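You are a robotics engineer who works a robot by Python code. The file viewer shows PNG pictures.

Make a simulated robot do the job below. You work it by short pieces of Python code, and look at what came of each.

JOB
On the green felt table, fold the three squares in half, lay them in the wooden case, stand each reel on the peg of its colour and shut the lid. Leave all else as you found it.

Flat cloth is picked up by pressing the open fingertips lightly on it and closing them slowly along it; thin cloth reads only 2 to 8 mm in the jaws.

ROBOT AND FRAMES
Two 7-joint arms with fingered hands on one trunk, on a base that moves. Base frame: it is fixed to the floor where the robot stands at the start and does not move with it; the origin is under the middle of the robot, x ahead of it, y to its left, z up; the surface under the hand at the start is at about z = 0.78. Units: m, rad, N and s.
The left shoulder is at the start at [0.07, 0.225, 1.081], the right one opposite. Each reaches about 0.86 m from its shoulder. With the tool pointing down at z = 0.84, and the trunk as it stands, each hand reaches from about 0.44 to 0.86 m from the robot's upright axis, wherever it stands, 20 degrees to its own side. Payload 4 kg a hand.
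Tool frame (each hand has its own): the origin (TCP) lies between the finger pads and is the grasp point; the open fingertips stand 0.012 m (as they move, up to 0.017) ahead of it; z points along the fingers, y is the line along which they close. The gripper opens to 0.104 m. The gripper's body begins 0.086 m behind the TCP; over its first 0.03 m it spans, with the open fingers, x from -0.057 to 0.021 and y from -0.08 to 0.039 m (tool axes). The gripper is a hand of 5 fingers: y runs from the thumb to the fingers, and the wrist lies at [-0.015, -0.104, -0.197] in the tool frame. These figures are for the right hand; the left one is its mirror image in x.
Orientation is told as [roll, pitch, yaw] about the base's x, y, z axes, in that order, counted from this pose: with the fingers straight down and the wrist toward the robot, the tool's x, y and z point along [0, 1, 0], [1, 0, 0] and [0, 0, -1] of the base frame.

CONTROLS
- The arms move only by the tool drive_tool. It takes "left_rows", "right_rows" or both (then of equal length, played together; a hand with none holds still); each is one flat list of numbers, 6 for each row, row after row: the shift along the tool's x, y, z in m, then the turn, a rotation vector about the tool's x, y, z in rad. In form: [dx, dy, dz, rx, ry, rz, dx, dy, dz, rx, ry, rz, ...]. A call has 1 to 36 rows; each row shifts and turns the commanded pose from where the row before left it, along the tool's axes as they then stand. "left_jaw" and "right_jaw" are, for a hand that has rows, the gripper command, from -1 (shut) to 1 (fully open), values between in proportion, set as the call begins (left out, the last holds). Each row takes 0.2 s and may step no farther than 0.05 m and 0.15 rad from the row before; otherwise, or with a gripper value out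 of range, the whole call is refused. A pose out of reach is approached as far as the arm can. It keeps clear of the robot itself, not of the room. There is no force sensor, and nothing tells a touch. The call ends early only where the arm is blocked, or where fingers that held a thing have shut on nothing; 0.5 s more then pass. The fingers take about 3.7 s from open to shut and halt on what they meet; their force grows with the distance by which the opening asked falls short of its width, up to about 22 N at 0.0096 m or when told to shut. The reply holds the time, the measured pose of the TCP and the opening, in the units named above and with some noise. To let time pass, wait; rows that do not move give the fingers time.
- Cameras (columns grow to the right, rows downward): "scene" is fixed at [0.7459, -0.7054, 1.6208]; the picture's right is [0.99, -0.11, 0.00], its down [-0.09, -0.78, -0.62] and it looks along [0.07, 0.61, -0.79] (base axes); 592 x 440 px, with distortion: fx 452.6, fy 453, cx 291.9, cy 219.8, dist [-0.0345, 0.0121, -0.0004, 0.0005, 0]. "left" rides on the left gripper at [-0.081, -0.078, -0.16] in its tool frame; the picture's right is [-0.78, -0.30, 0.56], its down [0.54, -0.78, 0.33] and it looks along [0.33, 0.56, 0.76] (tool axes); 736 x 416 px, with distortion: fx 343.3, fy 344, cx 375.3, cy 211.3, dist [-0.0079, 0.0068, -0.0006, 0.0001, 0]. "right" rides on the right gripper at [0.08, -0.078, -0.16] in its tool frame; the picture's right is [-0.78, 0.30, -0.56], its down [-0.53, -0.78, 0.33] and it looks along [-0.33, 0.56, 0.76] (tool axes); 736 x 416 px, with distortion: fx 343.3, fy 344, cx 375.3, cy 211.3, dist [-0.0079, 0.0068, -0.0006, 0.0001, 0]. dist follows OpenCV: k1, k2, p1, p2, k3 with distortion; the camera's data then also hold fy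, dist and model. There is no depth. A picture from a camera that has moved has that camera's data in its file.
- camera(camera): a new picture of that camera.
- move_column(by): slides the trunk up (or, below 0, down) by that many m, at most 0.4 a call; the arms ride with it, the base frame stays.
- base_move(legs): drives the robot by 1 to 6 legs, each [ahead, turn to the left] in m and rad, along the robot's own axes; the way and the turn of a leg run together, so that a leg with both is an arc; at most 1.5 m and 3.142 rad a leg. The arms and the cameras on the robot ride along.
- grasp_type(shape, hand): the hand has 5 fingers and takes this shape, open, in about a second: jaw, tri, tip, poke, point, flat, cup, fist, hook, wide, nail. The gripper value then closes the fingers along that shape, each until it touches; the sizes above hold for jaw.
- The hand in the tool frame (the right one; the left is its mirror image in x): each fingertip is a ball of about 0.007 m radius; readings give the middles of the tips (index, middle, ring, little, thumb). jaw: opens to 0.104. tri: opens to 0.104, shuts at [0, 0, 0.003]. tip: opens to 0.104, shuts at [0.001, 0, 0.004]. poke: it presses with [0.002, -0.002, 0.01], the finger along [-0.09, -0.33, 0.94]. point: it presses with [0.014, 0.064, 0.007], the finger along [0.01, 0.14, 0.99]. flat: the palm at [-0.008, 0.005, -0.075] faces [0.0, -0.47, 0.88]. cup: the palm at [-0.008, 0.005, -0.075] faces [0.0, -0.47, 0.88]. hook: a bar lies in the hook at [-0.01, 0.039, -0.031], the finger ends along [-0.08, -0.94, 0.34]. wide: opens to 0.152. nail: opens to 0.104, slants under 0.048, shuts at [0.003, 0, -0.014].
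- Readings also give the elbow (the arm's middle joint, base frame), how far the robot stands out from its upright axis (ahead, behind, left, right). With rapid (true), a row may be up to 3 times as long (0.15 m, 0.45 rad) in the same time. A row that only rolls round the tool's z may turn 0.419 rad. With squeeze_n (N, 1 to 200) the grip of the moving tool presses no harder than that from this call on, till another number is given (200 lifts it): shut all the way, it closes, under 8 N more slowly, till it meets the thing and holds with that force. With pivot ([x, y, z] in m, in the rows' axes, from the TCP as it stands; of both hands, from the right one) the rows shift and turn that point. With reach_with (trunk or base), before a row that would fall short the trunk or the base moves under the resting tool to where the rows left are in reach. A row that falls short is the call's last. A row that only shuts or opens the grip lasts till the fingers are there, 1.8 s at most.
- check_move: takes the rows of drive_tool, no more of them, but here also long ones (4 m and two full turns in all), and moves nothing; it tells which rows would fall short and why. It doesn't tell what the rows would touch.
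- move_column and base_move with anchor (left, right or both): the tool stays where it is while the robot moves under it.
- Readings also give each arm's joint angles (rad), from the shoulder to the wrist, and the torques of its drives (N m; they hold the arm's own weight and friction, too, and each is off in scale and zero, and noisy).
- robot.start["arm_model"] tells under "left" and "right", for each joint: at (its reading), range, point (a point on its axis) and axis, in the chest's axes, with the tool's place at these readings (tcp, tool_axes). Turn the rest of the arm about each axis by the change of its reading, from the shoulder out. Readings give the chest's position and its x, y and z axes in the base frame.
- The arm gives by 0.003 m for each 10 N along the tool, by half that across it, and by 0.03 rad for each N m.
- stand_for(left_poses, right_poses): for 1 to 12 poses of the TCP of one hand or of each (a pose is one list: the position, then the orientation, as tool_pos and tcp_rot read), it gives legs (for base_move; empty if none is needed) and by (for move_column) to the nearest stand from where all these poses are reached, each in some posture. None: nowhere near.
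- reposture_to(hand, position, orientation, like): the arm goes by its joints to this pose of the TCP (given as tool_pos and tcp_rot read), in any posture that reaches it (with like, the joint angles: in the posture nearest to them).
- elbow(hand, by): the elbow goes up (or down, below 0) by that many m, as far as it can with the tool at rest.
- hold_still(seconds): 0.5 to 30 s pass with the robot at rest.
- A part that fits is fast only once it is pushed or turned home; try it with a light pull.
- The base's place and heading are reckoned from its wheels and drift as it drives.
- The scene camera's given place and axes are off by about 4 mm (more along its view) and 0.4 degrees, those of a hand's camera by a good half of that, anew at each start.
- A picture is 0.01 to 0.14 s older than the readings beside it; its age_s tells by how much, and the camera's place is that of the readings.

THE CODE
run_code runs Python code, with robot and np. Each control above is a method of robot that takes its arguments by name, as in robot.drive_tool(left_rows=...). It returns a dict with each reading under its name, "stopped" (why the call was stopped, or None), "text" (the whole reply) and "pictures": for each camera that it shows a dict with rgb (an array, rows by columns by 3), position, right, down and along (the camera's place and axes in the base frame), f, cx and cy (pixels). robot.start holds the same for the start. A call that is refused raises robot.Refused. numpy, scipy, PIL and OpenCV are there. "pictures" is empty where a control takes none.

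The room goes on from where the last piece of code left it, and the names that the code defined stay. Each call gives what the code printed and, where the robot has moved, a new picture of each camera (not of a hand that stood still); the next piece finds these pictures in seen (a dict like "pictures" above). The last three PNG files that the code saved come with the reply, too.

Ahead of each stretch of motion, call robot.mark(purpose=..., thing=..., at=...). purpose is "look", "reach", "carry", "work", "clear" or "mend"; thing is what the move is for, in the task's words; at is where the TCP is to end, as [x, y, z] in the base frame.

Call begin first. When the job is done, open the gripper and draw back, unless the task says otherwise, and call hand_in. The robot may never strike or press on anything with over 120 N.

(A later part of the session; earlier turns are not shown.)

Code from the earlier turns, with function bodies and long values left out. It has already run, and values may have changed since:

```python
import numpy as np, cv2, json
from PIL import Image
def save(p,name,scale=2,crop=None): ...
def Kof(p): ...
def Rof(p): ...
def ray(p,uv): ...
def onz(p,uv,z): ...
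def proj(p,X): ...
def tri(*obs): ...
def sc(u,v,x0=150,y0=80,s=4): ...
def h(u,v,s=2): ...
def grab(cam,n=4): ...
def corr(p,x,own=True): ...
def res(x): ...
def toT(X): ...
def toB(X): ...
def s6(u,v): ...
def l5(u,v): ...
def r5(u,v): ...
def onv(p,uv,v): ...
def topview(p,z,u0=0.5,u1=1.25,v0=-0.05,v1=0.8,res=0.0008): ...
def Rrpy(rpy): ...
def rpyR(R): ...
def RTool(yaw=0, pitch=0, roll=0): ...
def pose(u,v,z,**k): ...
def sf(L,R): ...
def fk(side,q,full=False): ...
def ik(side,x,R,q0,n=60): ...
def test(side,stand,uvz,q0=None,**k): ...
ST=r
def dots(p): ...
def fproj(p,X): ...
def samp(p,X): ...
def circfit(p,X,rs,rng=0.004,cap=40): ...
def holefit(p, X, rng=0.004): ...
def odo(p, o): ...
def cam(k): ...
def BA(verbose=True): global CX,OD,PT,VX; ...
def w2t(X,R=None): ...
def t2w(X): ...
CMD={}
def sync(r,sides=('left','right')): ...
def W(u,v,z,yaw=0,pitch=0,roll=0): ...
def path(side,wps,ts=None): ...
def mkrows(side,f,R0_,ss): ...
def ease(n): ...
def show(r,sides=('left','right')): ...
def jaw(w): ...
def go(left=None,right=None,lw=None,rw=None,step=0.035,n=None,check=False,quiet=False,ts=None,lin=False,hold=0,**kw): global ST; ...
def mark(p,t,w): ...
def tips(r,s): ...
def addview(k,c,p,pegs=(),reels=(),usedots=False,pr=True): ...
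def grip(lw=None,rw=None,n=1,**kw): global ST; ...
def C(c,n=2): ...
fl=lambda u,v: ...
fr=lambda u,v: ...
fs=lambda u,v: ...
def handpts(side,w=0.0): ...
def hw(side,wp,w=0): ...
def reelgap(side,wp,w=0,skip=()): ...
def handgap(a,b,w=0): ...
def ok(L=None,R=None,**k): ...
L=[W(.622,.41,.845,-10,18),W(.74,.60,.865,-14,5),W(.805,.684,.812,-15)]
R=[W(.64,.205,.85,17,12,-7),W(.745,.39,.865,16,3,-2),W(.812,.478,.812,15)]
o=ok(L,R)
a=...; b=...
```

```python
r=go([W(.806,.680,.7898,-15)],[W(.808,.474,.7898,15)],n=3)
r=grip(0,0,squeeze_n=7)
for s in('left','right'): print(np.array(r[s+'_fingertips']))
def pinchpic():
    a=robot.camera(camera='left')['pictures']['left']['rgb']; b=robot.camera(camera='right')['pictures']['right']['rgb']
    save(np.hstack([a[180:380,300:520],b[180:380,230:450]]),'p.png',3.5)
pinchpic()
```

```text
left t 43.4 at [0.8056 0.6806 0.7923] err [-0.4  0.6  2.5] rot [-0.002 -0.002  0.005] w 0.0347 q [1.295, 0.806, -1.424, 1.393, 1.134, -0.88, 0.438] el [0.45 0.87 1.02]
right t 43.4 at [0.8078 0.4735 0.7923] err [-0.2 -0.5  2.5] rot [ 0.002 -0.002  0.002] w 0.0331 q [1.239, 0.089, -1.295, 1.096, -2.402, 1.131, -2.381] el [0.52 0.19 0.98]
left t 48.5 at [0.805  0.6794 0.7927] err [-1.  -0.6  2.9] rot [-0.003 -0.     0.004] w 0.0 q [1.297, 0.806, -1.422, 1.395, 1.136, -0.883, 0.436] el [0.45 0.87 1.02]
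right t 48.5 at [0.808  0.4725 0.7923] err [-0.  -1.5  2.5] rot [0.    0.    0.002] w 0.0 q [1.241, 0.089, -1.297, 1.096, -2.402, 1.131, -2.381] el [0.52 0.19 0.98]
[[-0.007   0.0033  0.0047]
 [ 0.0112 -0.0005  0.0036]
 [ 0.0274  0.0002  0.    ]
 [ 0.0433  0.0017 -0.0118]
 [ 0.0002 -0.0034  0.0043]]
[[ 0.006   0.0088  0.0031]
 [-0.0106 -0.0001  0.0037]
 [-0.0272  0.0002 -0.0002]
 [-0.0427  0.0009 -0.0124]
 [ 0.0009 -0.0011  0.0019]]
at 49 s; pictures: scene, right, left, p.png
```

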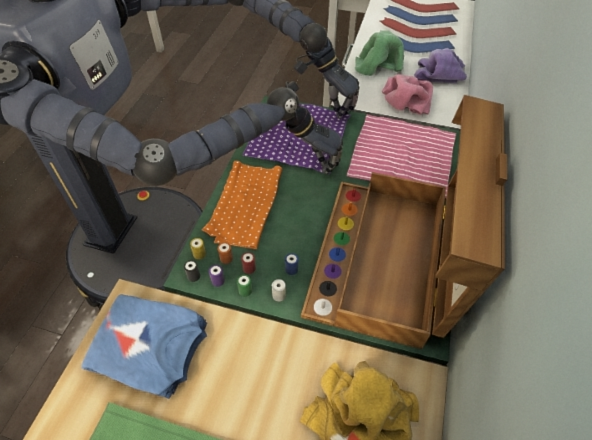

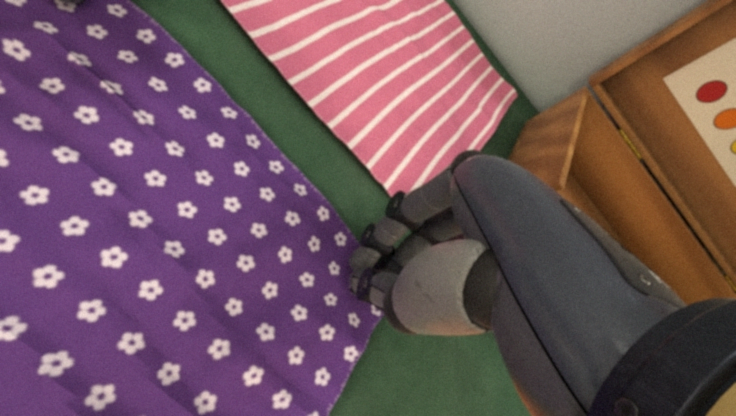

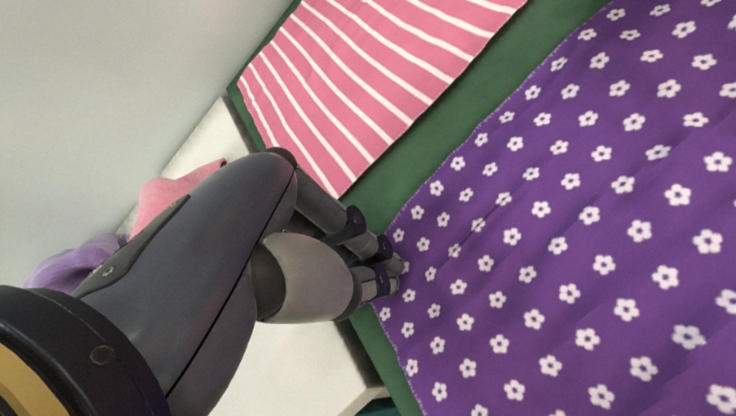

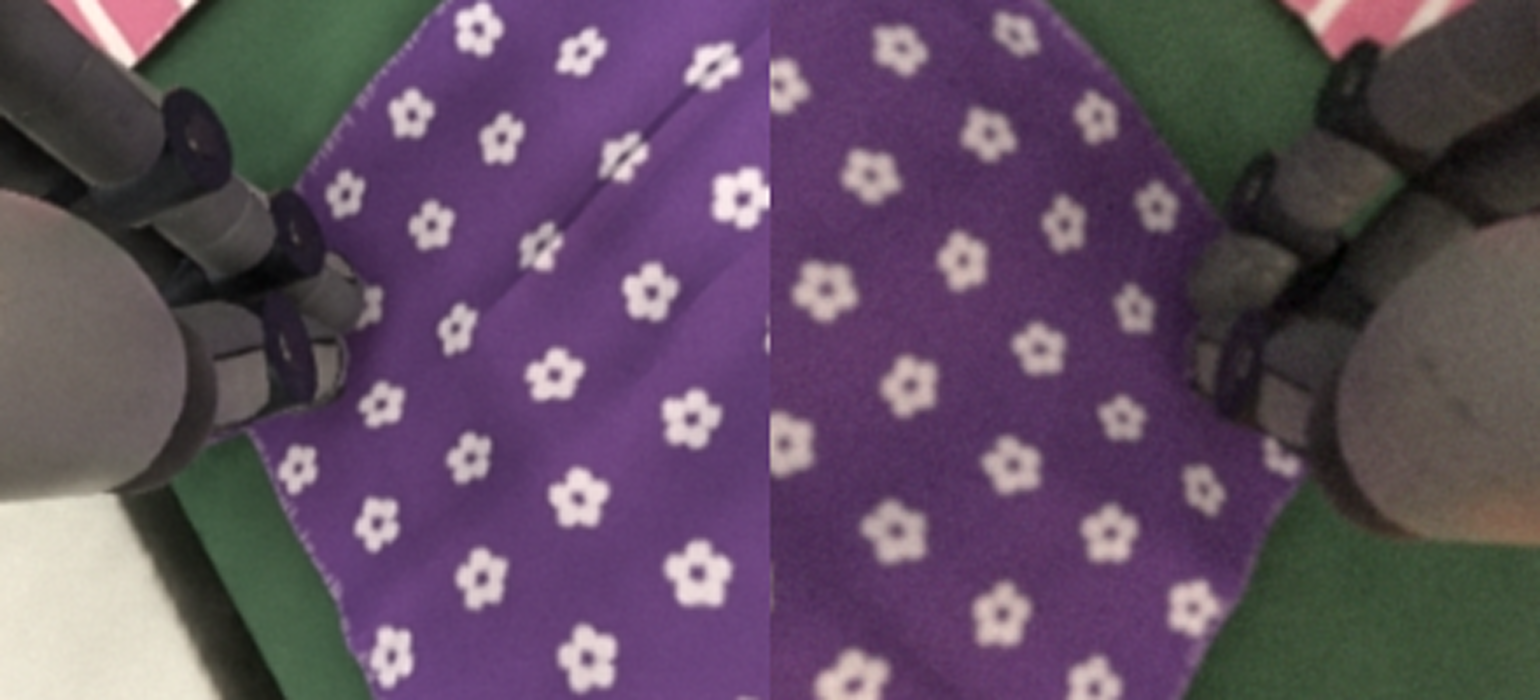

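```python
a=topview(C('scene'),.783,.55,.9,.4,.76,.0006); b=topview(C('left'),.783,.55,.9,.4,.76,.0006); c=topview(C('right'),.783,.55,.9,.4,.76,.0006)
Image.fromarray(np.hstack([a,b,c])).save('top.png')
save(C('scene',4),'s.png',7,(190,90,370,260))
for s in('left','right'): print(tips(ST,s))
```

```text
[[0.8064 0.6717 0.788 ]
 [0.8074 0.6903 0.7891]
 [0.8122 0.7058 0.7926]
 [0.8176 0.7208 0.8044]
 [0.8017 0.6804 0.7884]]
[[0.8149 0.4806 0.7892]
 [0.8106 0.4622 0.7886]
 [0.8153 0.4463 0.7925]
 [0.82   0.4315 0.8047]
 [0.8067 0.4731 0.7904]]
at 49 s; pictures: top.png, s.png
```

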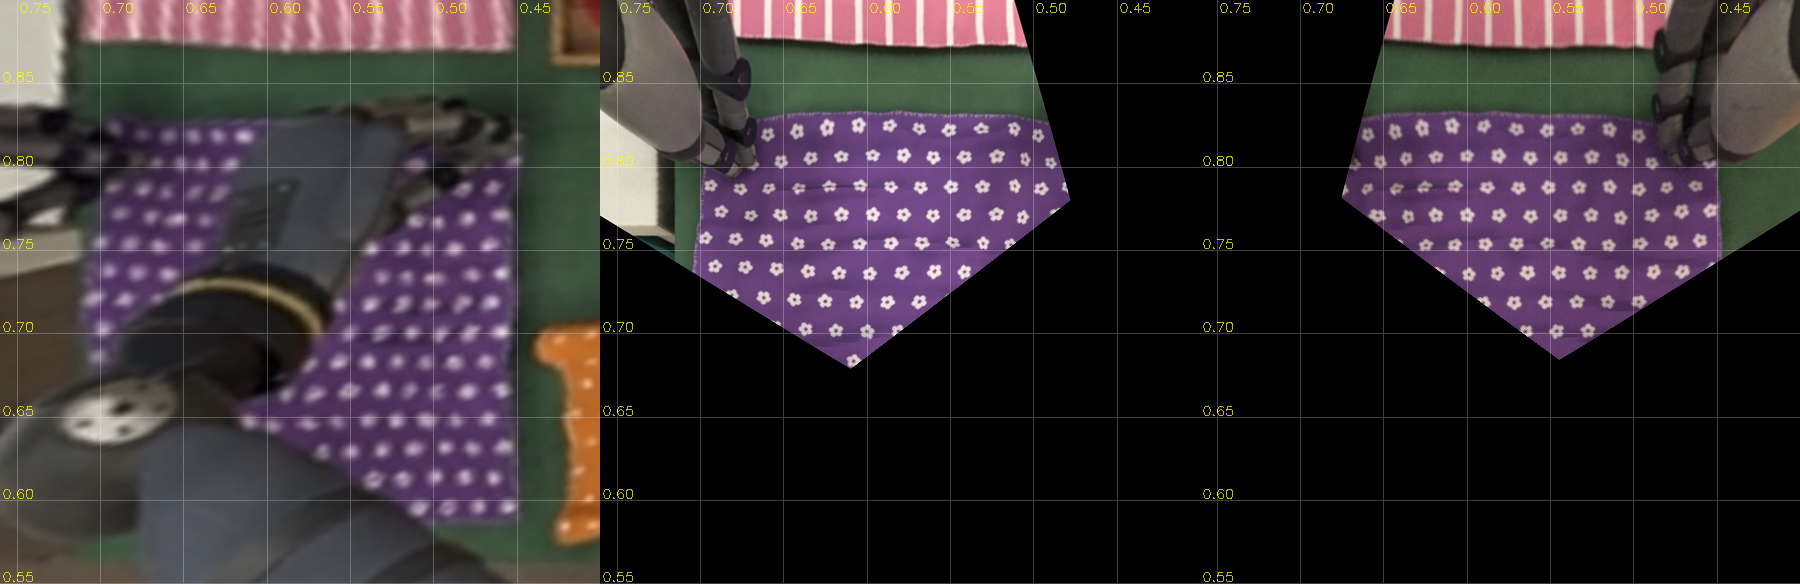

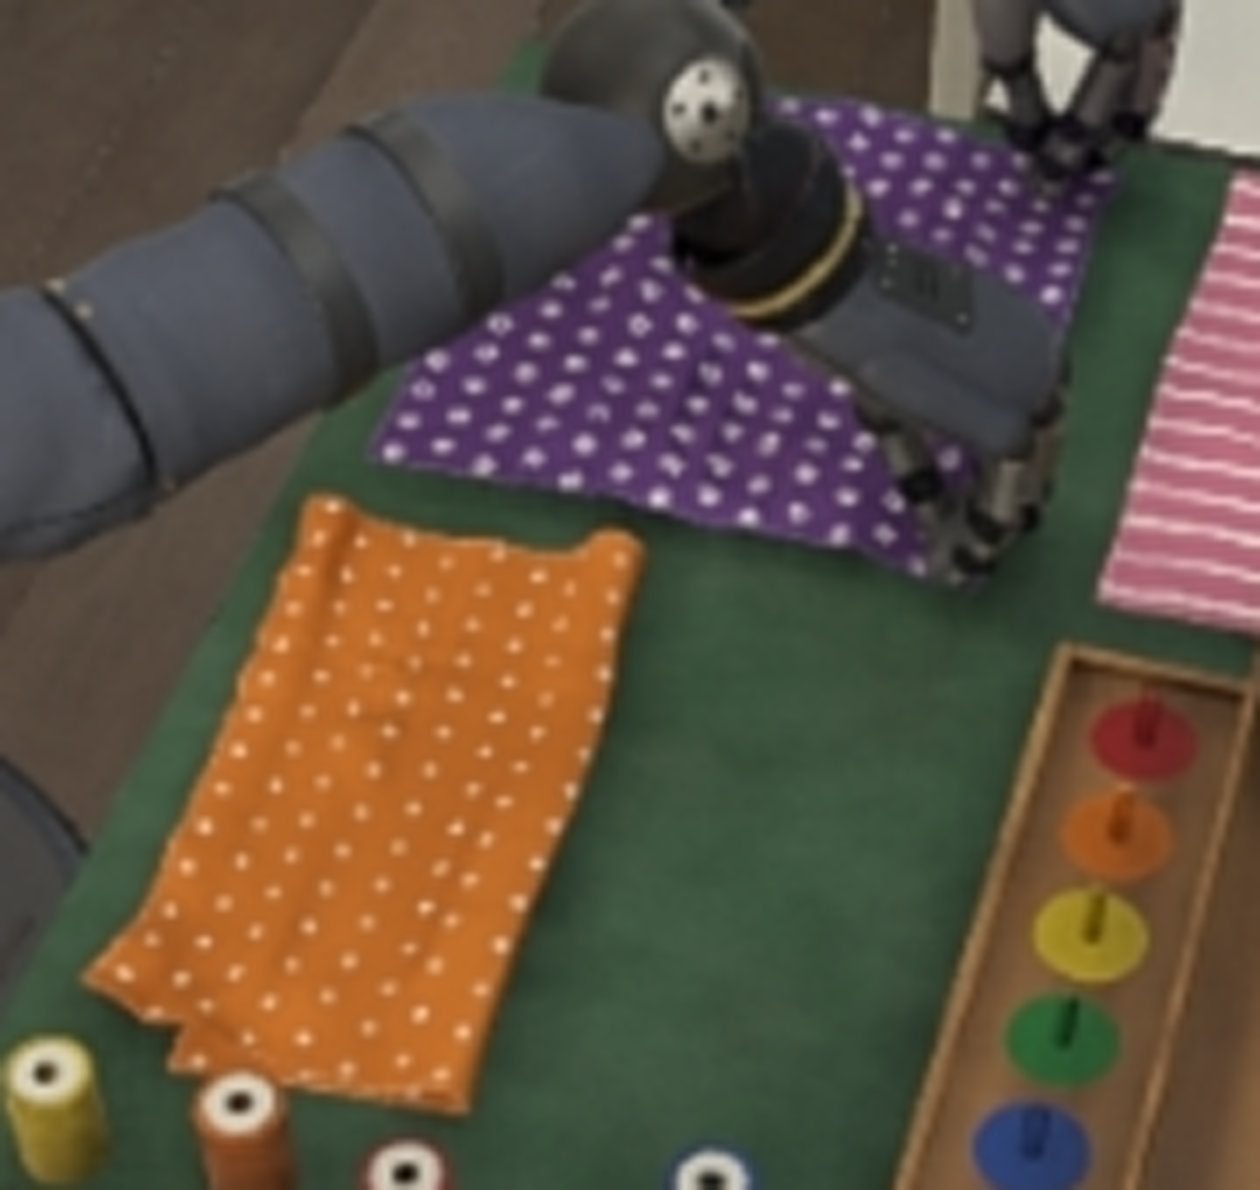

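```python
mark('work','purple square',W(.798,.474,.82,15))
r=go([W(.796,.680,.82,-15)],[W(.798,.474,.82,15)],n=4)
pinchpic()
```

```text
left t 50.6 at [0.7953 0.6803 0.8203] err [-0.7  0.3  0.3] rot [-0.    -0.     0.005] w 0.0 q [1.332, 0.846, -1.401, 1.47, 1.147, -0.946, 0.457] el [0.44 0.88 1.03]
right t 50.6 at [0.7983 0.4724 0.8202] err [ 0.3 -1.6  0.2] rot [0.    0.003 0.002] w 0.0 q [1.276, 0.115, -1.286, 1.18, -2.379, 1.204, -2.354] el [0.52 0.18 0.99]
at 51 s; pictures: scene, right, left, p.png
```

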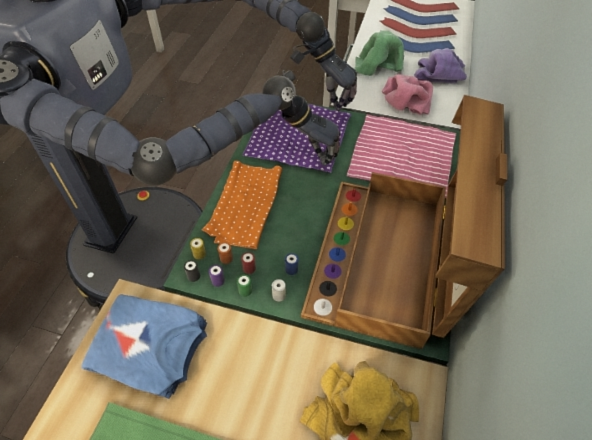

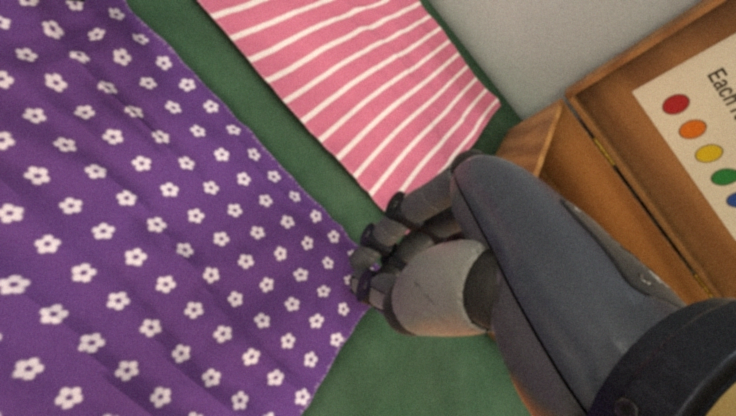

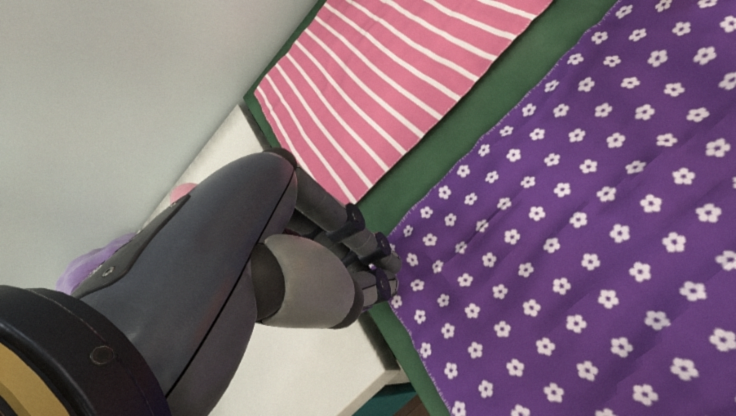

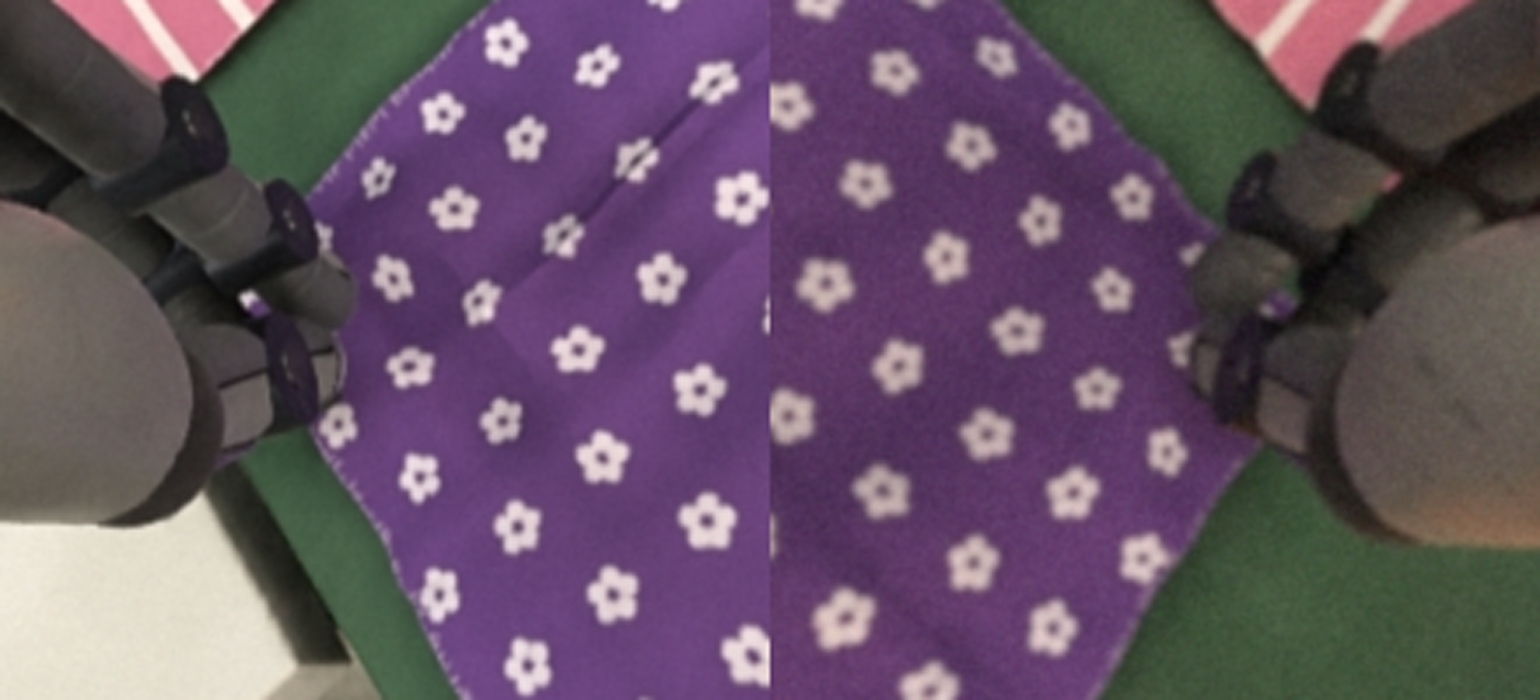

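```python
L=[W(.711,.675,.806,-10,.6)]; R=[W(.711,.477,.806,10,.6)]
print(handgap(L[0],R[0]),ok(L,R))
mark('reach','purple square',W(.711,.477,.79,10))
r=go(L,R,lw=.08,rw=.08,n=8,squeeze_n=200)
a=topview(C('scene'),.784,.55,.9,.4,.76,.0006); b=topview(C('left'),.784,.55,.9,.4,.76,.0006); c=topview(C('right'),.784,.55,.9,.4,.76,.0006)
Image.fromarray(np.hstack([a,b,c])).save('top.png')
for s in('left','right'): print(tips(r,s))
```

```text
0.012 (True, 'every row is in reach')
left t 54.8 at [0.7105 0.6758 0.8059] err [-0.5  0.8 -0.1] rot [ 0.001  0.001 -0.   ] w 0.08 q [1.274, 1.028, -1.44, 1.861, 0.929, -1.004, 0.817] el [0.39 0.92 1.03]
right t 54.8 at [0.7115 0.4762 0.8062] err [ 0.5 -0.8  0.2] rot [0.002 0.001 0.002] w 0.0794 q [1.189, 0.208, -1.33, 1.574, -2.529, 1.417, -2.033] el [0.51 0.15 0.96]
[[0.7563 0.661  0.8022]
 [0.7588 0.6783 0.8026]
 [0.7631 0.6956 0.8066]
 [0.7663 0.7102 0.8214]
 [0.6634 0.6843 0.8027]]
[[0.7569 0.4898 0.8024]
 [0.7597 0.474  0.8022]
 [0.7639 0.4575 0.8071]
 [0.7639 0.4427 0.8205]
 [0.664  0.4678 0.8029]]
at 55 s; pictures: scene, right, left, top.png
```

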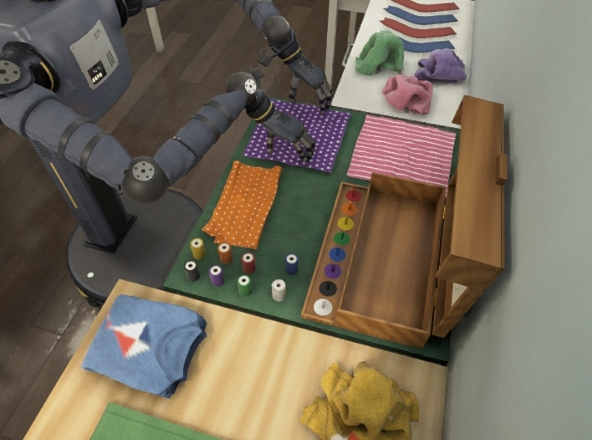

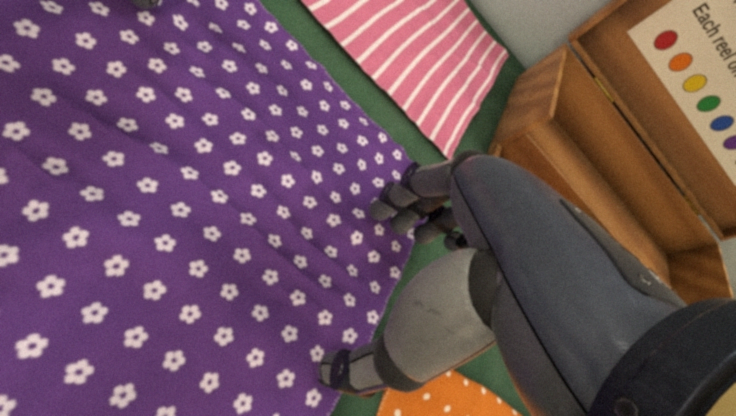

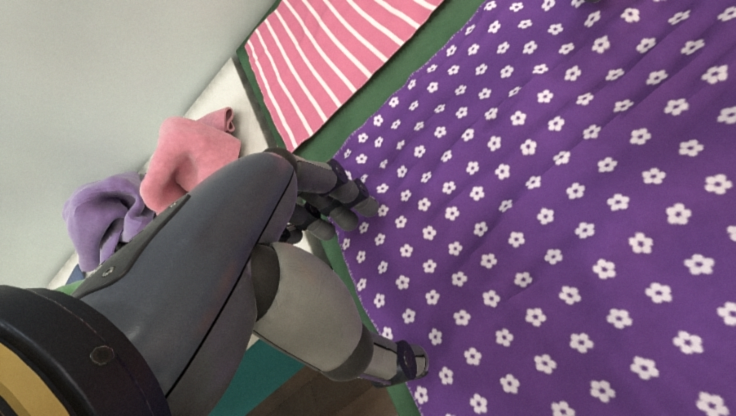

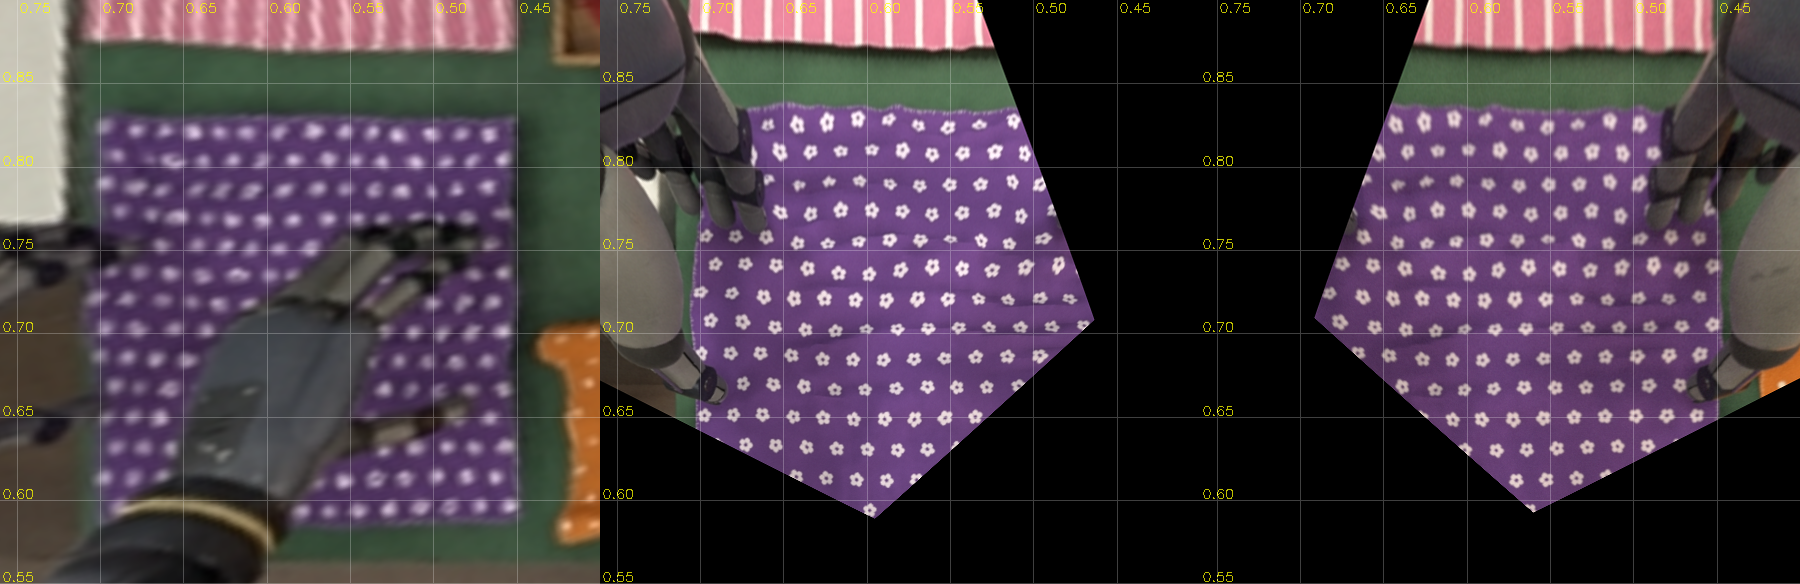

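```python
r=go([W(.711,.675,.7905,-10,.6)],[W(.711,.477,.7905,10,.6)],n=2)
r=grip(.04,.04,squeeze_n=7.5)
for s in('left','right'): print(tips(r,s))
a=topview(C('scene'),.784,.55,.9,.4,.76,.0006); b=topview(C('left'),.784,.55,.9,.4,.76,.0006); c=topview(C('right'),.784,.55,.9,.4,.76,.0006)
Image.fromarray(np.hstack([a,b,c])).save('top.png')
```

```text
left t 55.7 at [0.7103 0.675  0.792 ] err [-0.7 -0.   1.5] rot [ 0.     0.    -0.001] w 0.0798 q [1.246, 1.021, -1.447, 1.848, 0.897, -0.977, 0.829] el [0.39 0.92 1.02]
right t 55.7 at [0.711  0.4763 0.7918] err [-0.  -0.7  1.3] rot [ 0.002 -0.001  0.004] w 0.0796 q [1.19, 0.213, -1.375, 1.564, -2.532, 1.377, -2.007] el [0.51 0.15 0.96]
left t 57.4 at [0.7108 0.6752 0.7915] err [-0.2  0.2  1. ] rot [ 0.001  0.001 -0.001] w 0.0357 q [1.248, 1.021, -1.447, 1.847, 0.901, -0.979, 0.827] el [0.39 0.92 1.02]
right t 57.4 at [0.7112 0.476  0.7915] err [ 0.2 -1.   1. ] rot [0.002 0.001 0.002] w 0.0343 q [1.19, 0.213, -1.374, 1.564, -2.532, 1.377, -2.007] el [0.51 0.15 0.96]
[[0.7316 0.6655 0.7889]
 [0.7355 0.6819 0.7888]
 [0.7356 0.6994 0.792 ]
 [0.7395 0.713  0.8041]
 [0.6889 0.6782 0.7897]]
[[0.7315 0.4861 0.7891]
 [0.737  0.4692 0.7891]
 [0.7358 0.4514 0.7922]
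 [0.7399 0.4373 0.8034]
 [0.6897 0.4734 0.7894]]
at 58 s; pictures: scene, right, left, top.png
```

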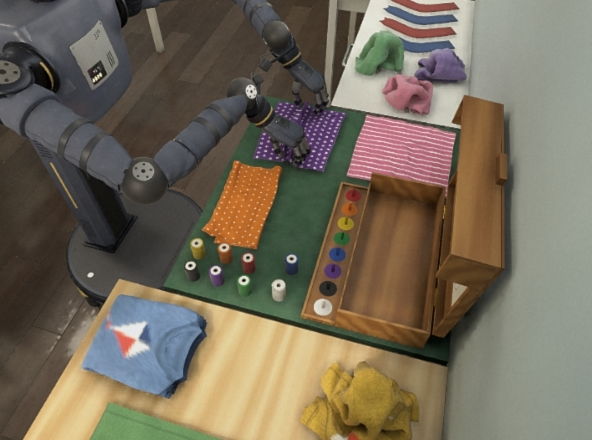

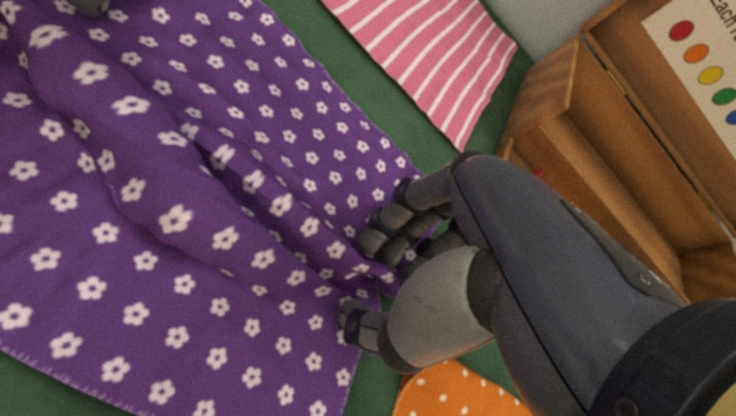

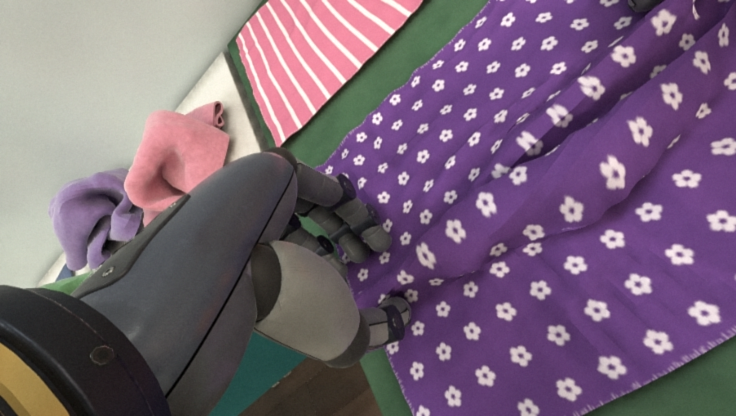

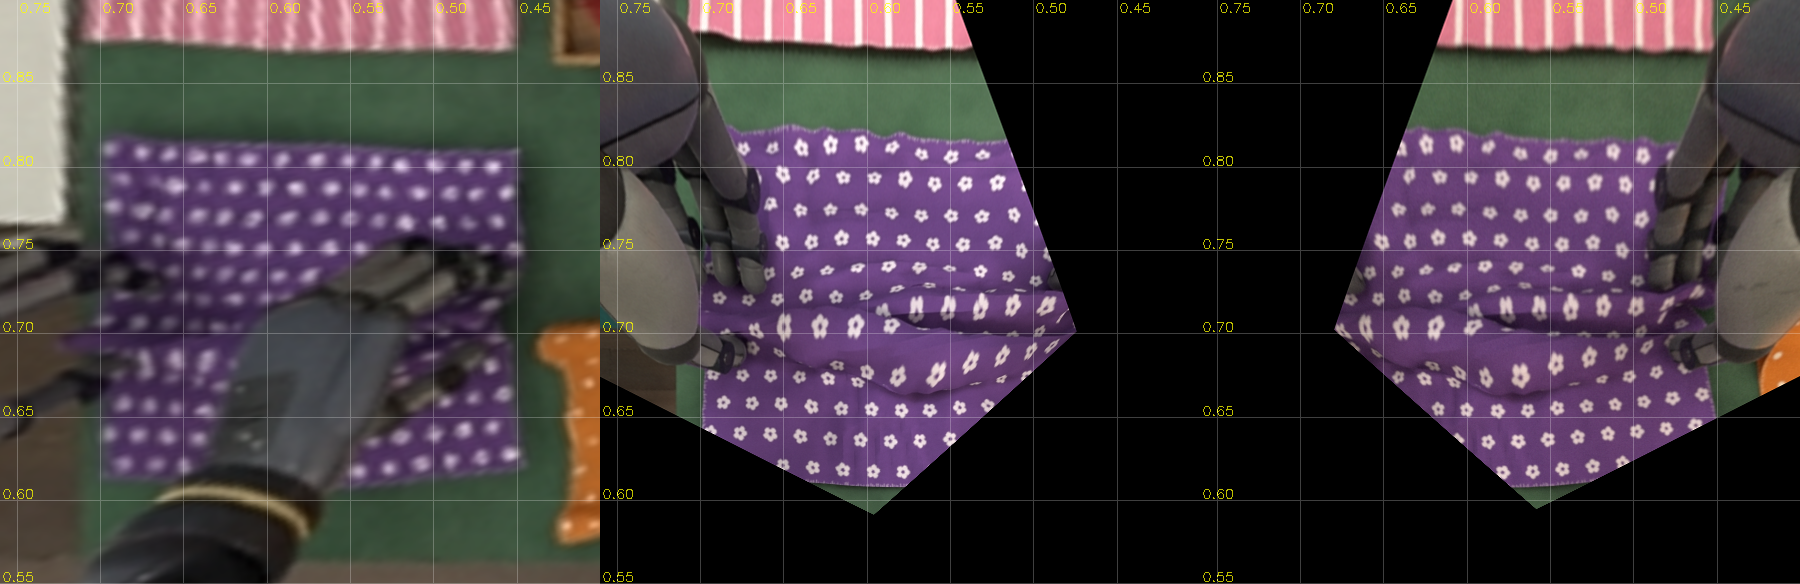

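```python
r=grip(0,0,squeeze_n=7.5)
for s in('left','right'): print(np.array(r[s+'_fingertips']))
pinchpic()
mark('work','purple square',W(.711,.477,.89,10))
r=go([W(.711,.675,.835,-10,3)],[W(.711,.477,.835,10,3)],n=5)
save(C('scene',3),'s.png',7,(220,70,370,200))
```

```text
left t 58.5 at [0.7107 0.6754 0.7915] err [-0.3  0.4  1. ] rot [ 0.     0.    -0.001] w 0.0237 q [1.246, 1.023, -1.447, 1.848, 0.899, -0.977, 0.827] el [0.39 0.92 1.02]
right t 58.5 at [0.7114 0.4759 0.7912] err [ 0.4 -1.1  0.7] rot [0.002 0.001 0.004] w 0.0239 q [1.19, 0.213, -1.374, 1.562, -2.531, 1.377, -2.009] el [0.51 0.15 0.96]
[[-0.0062  0.0141  0.0029]
 [ 0.0111  0.0166  0.0026]
 [ 0.0267  0.0136  0.0006]
 [ 0.0428  0.0154 -0.0121]
 [-0.0011 -0.0135  0.0011]]
[[ 0.0059  0.0146  0.0029]
 [-0.0114  0.0182  0.0028]
 [-0.0279  0.0147  0.0005]
 [-0.0418  0.0168 -0.0119]
 [ 0.0007 -0.0118  0.0006]]
left t 60.2 at [0.7107 0.6756 0.8352] err [-0.3  0.6  0.2] rot [ 0.004 -0.002 -0.001] w 0.0099 q [1.297, 1.054, -1.398, 1.909, 0.93, -1.033, 0.82] el [0.39 0.92 1.04]
right t 60.2 at [0.7116 0.4758 0.8358] err [ 0.6 -1.2  0.8] rot [0.    0.    0.002] w 0.0062 q [1.255, 0.225, -1.349, 1.628, -2.508, 1.436, -1.995] el [0.51 0.14 0.98]
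at 61 s; pictures: scene, right, left, p.png, s.png
```

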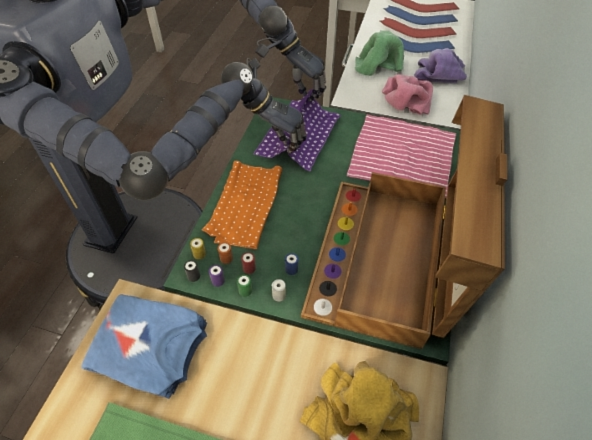

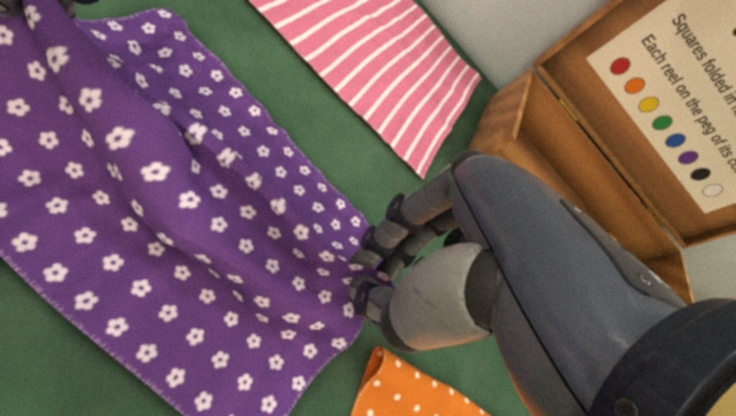

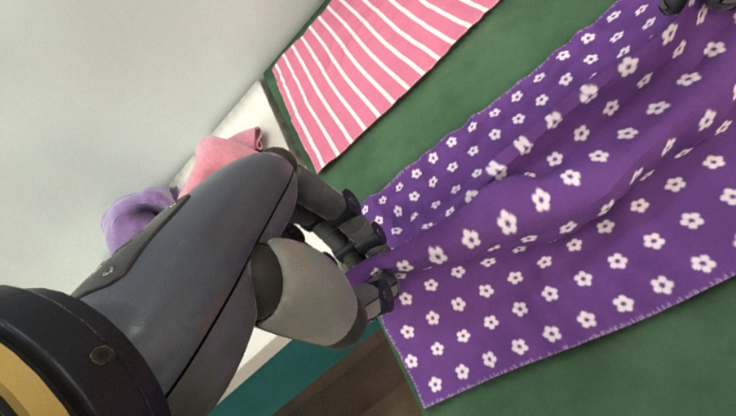

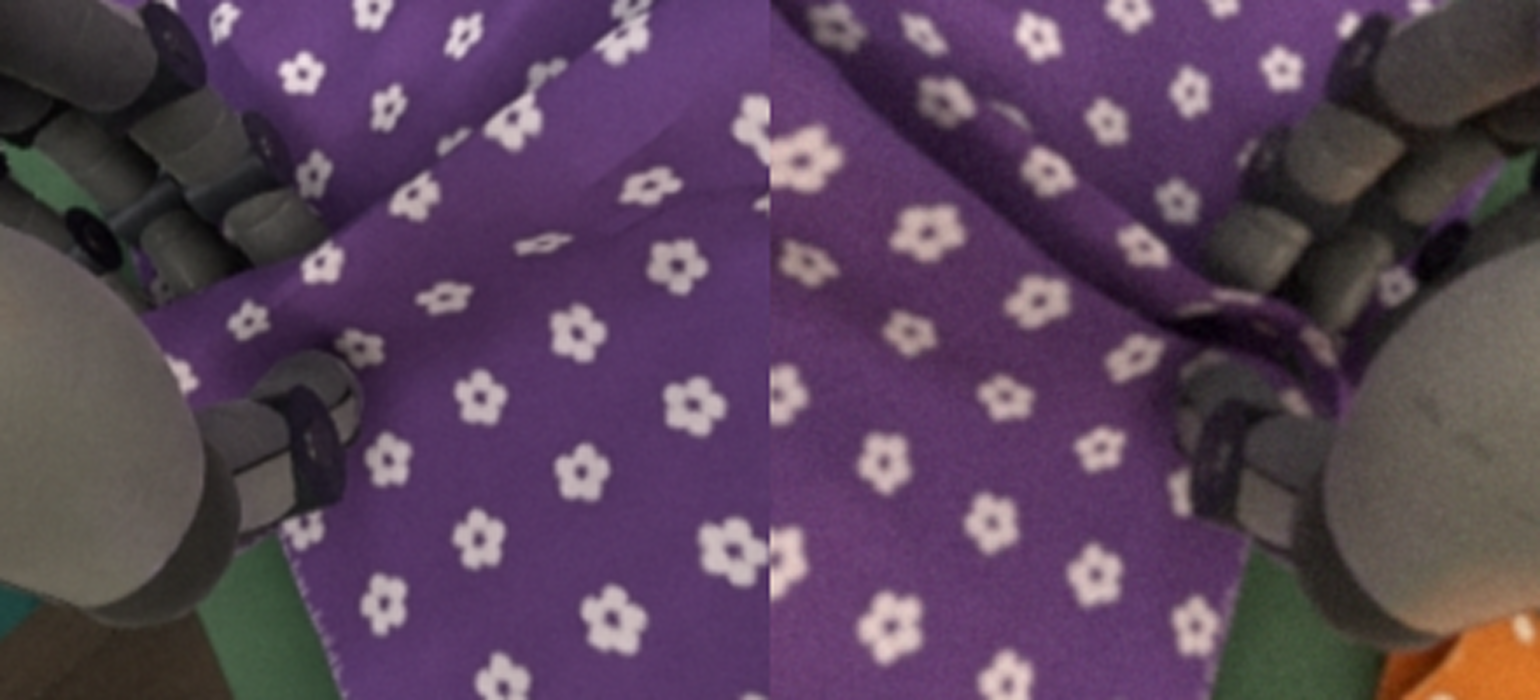

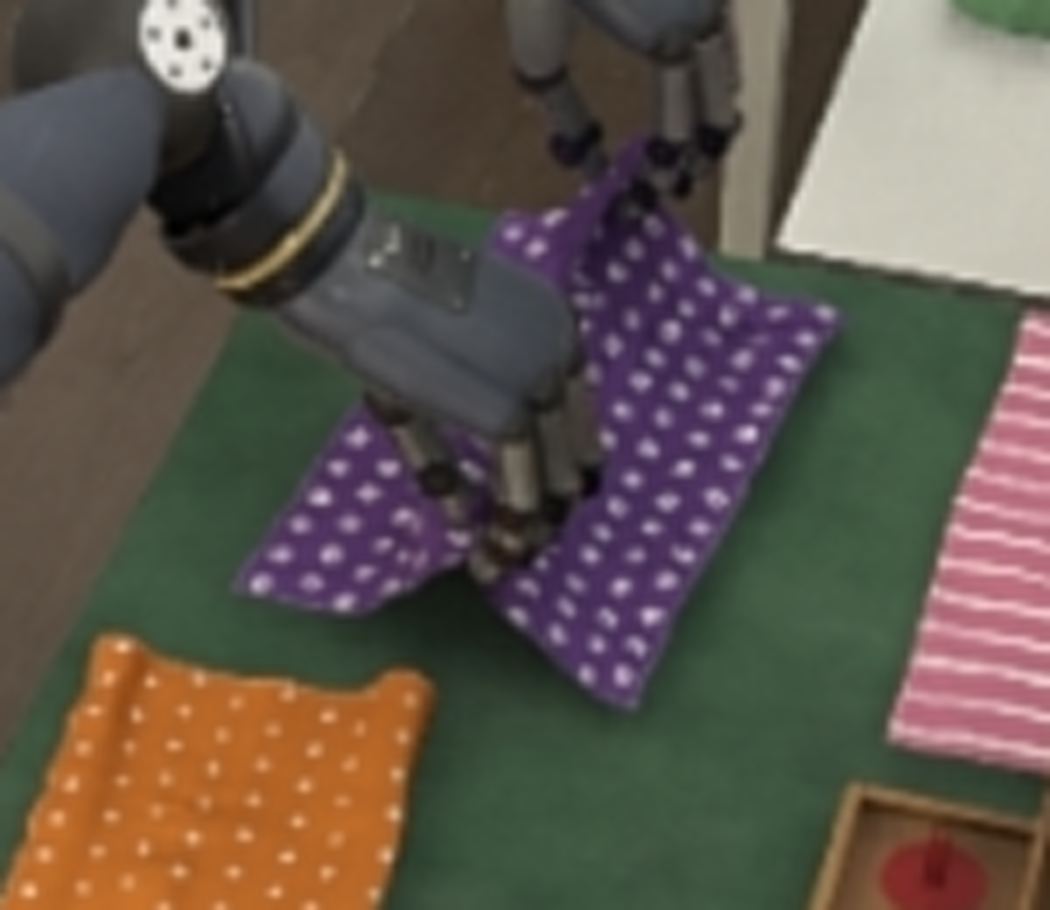

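```python
L=[W(.74,.676,.88,-12,8),W(.82,.677,.905,-12,12)]; R=[W(.74,.476,.88,12,8),W(.82,.475,.905,12,12)]
print(ok(L,R))
r=go(L,R,step=.022)
save(C('scene',3),'s.png',7,(220,50,400,200))
```

```text
(True, 'every row is in reach')
left t 62.7 at [0.8195 0.6768 0.9043] err [-0.5 -0.2 -0.7] rot [-0.004 -0.001 -0.004] w 0.0099 q [1.405, 0.894, -1.347, 1.566, 1.033, -0.904, 0.588] el [0.43 0.89 1.05]
right t 62.7 at [0.8207 0.4741 0.9053] err [ 0.7 -0.9  0.3] rot [0.003 0.001 0.003] w 0.0057 q [1.375, 0.159, -1.283, 1.302, -2.489, 1.208, -2.211] el [0.53 0.16 1.02]
at 63 s; pictures: scene, right, left, s.png
```

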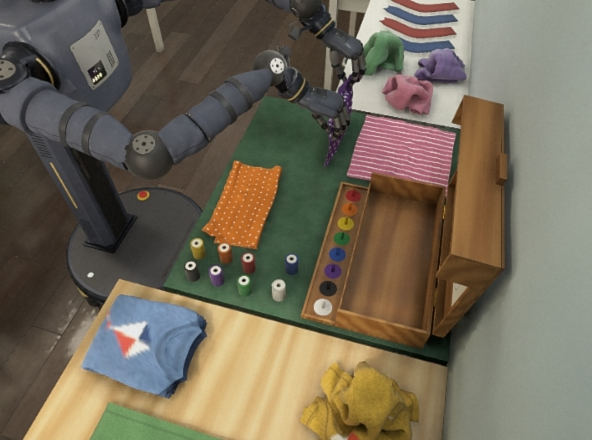

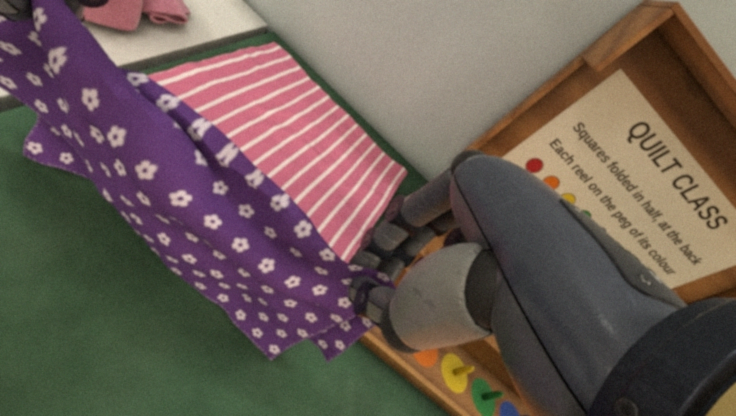

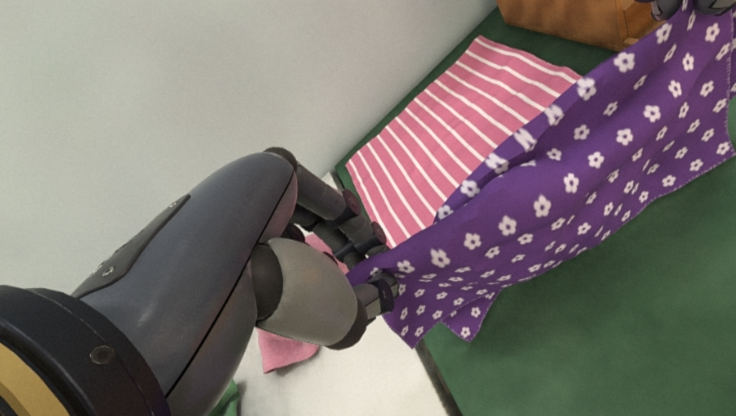

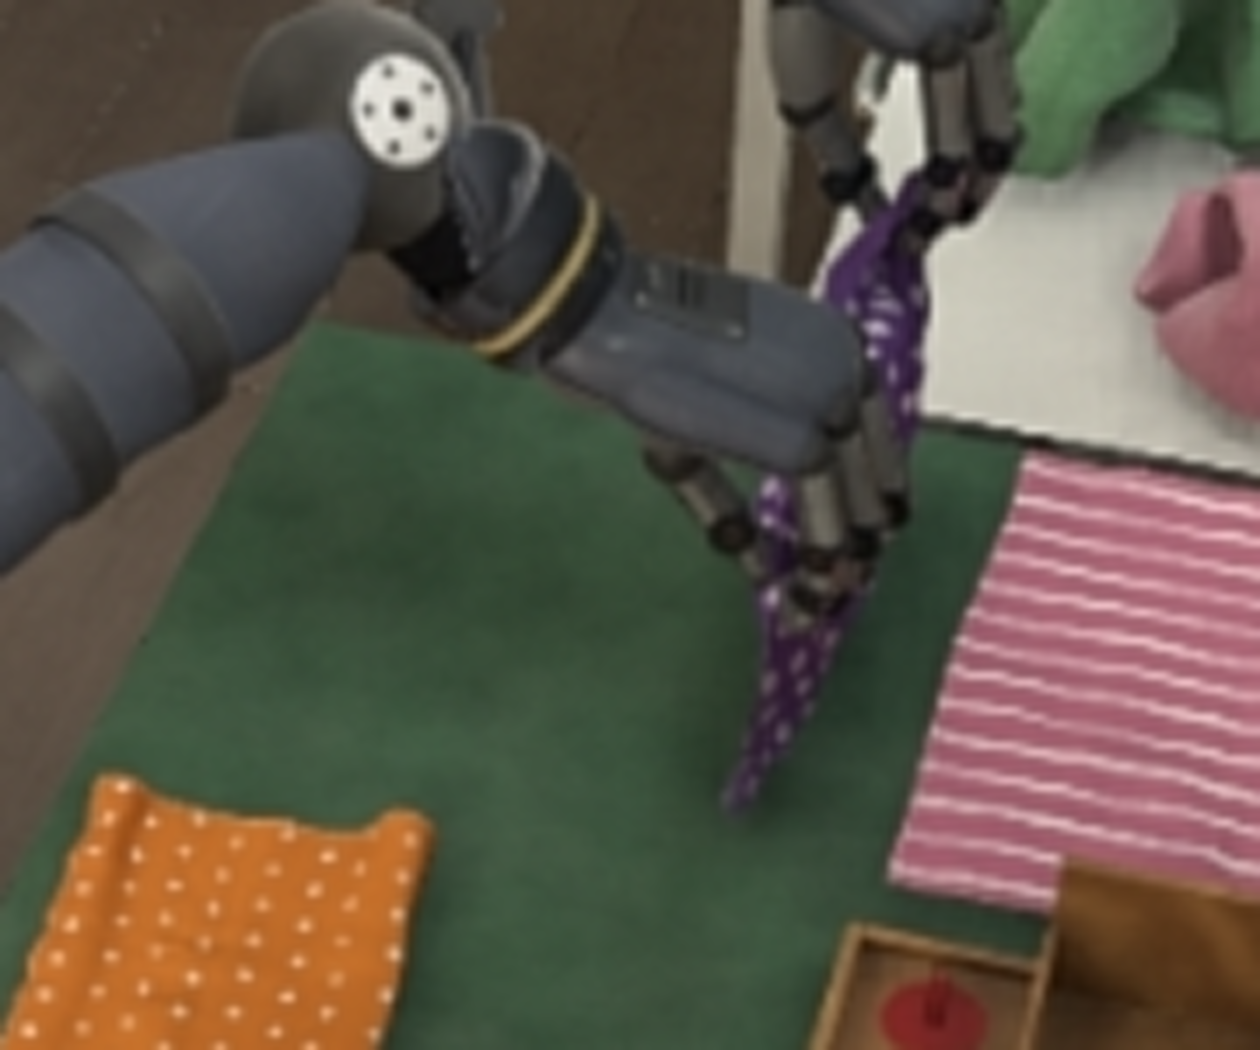

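```python
lc=C('left'); rc=C('right',3); scn=C('scene')
for n,o in {'farR':[(rc,(330,359)),(scn,(324.8,166))],'nearL':[(lc,(472,341)),(rc,(25,155))],'nearR':[(rc,(272,358)),(lc,(735,153))]}.items():
    X,e=tri(*o); print(n,toT(X),e)
prof=[(.808,.878,14),(.78,.862,18),(.745,.832,24),(.708,.806,30)]
L=[W(u,.677,z,-12,p) for u,z,p in prof]; R=[W(u,.475,z,12,p) for u,z,p in prof]
o=ok(L,R,step=.014); print(o,hw('right',R[-1],.03)[0][:,2].min())
if o[0]:
    r=go(L,R,step=.014)
    a=topview(C('scene'),.786,.55,.9,.4,.76,.0006); b=topview(C('left'),.786,.55,.9,.4,.76,.0006); c=topview(C('right'),.786,.55,.9,.4,.76,.0006)
    Image.fromarray(np.hstack([a,b,c])).save('top.png')
    save(C('scene',3),'s.png',7,(220,70,370,200))
```

```text
farR [0.8159 0.4379 0.8159] [array([-0. ,  0.2]), array([ 0.1, -0. ])]
nearL [0.8126 0.6808 0.7844] [array([-0.6, -0.7]), array([-1. ,  0.7])]
nearR [0.8055 0.4672 0.7822] [array([-0.3,  0.4]), array([-0.6, -0.3])]
(True, 'every row is in reach') 0.7919019237886465
left t 65.9 at [0.7076 0.6766 0.8059] err [-0.4 -0.4 -0.1] rot [ 0.001 -0.002 -0.   ] w 0.0099 q [0.845, 1.185, -1.253, 2.058, -0.002, -0.672, 1.374] el [0.32 0.95 0.99]
right t 65.9 at [0.7094 0.4735 0.8059] err [ 1.4 -1.5 -0.1] rot [-0.002  0.004  0.002] w 0.0057 q [1.82, 0.035, -2.365, 1.833, -2.859, 1.189, -0.827] el [0.53 0.2  1.15]
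at 66 s; pictures: scene, right, left, top.png, s.png
```

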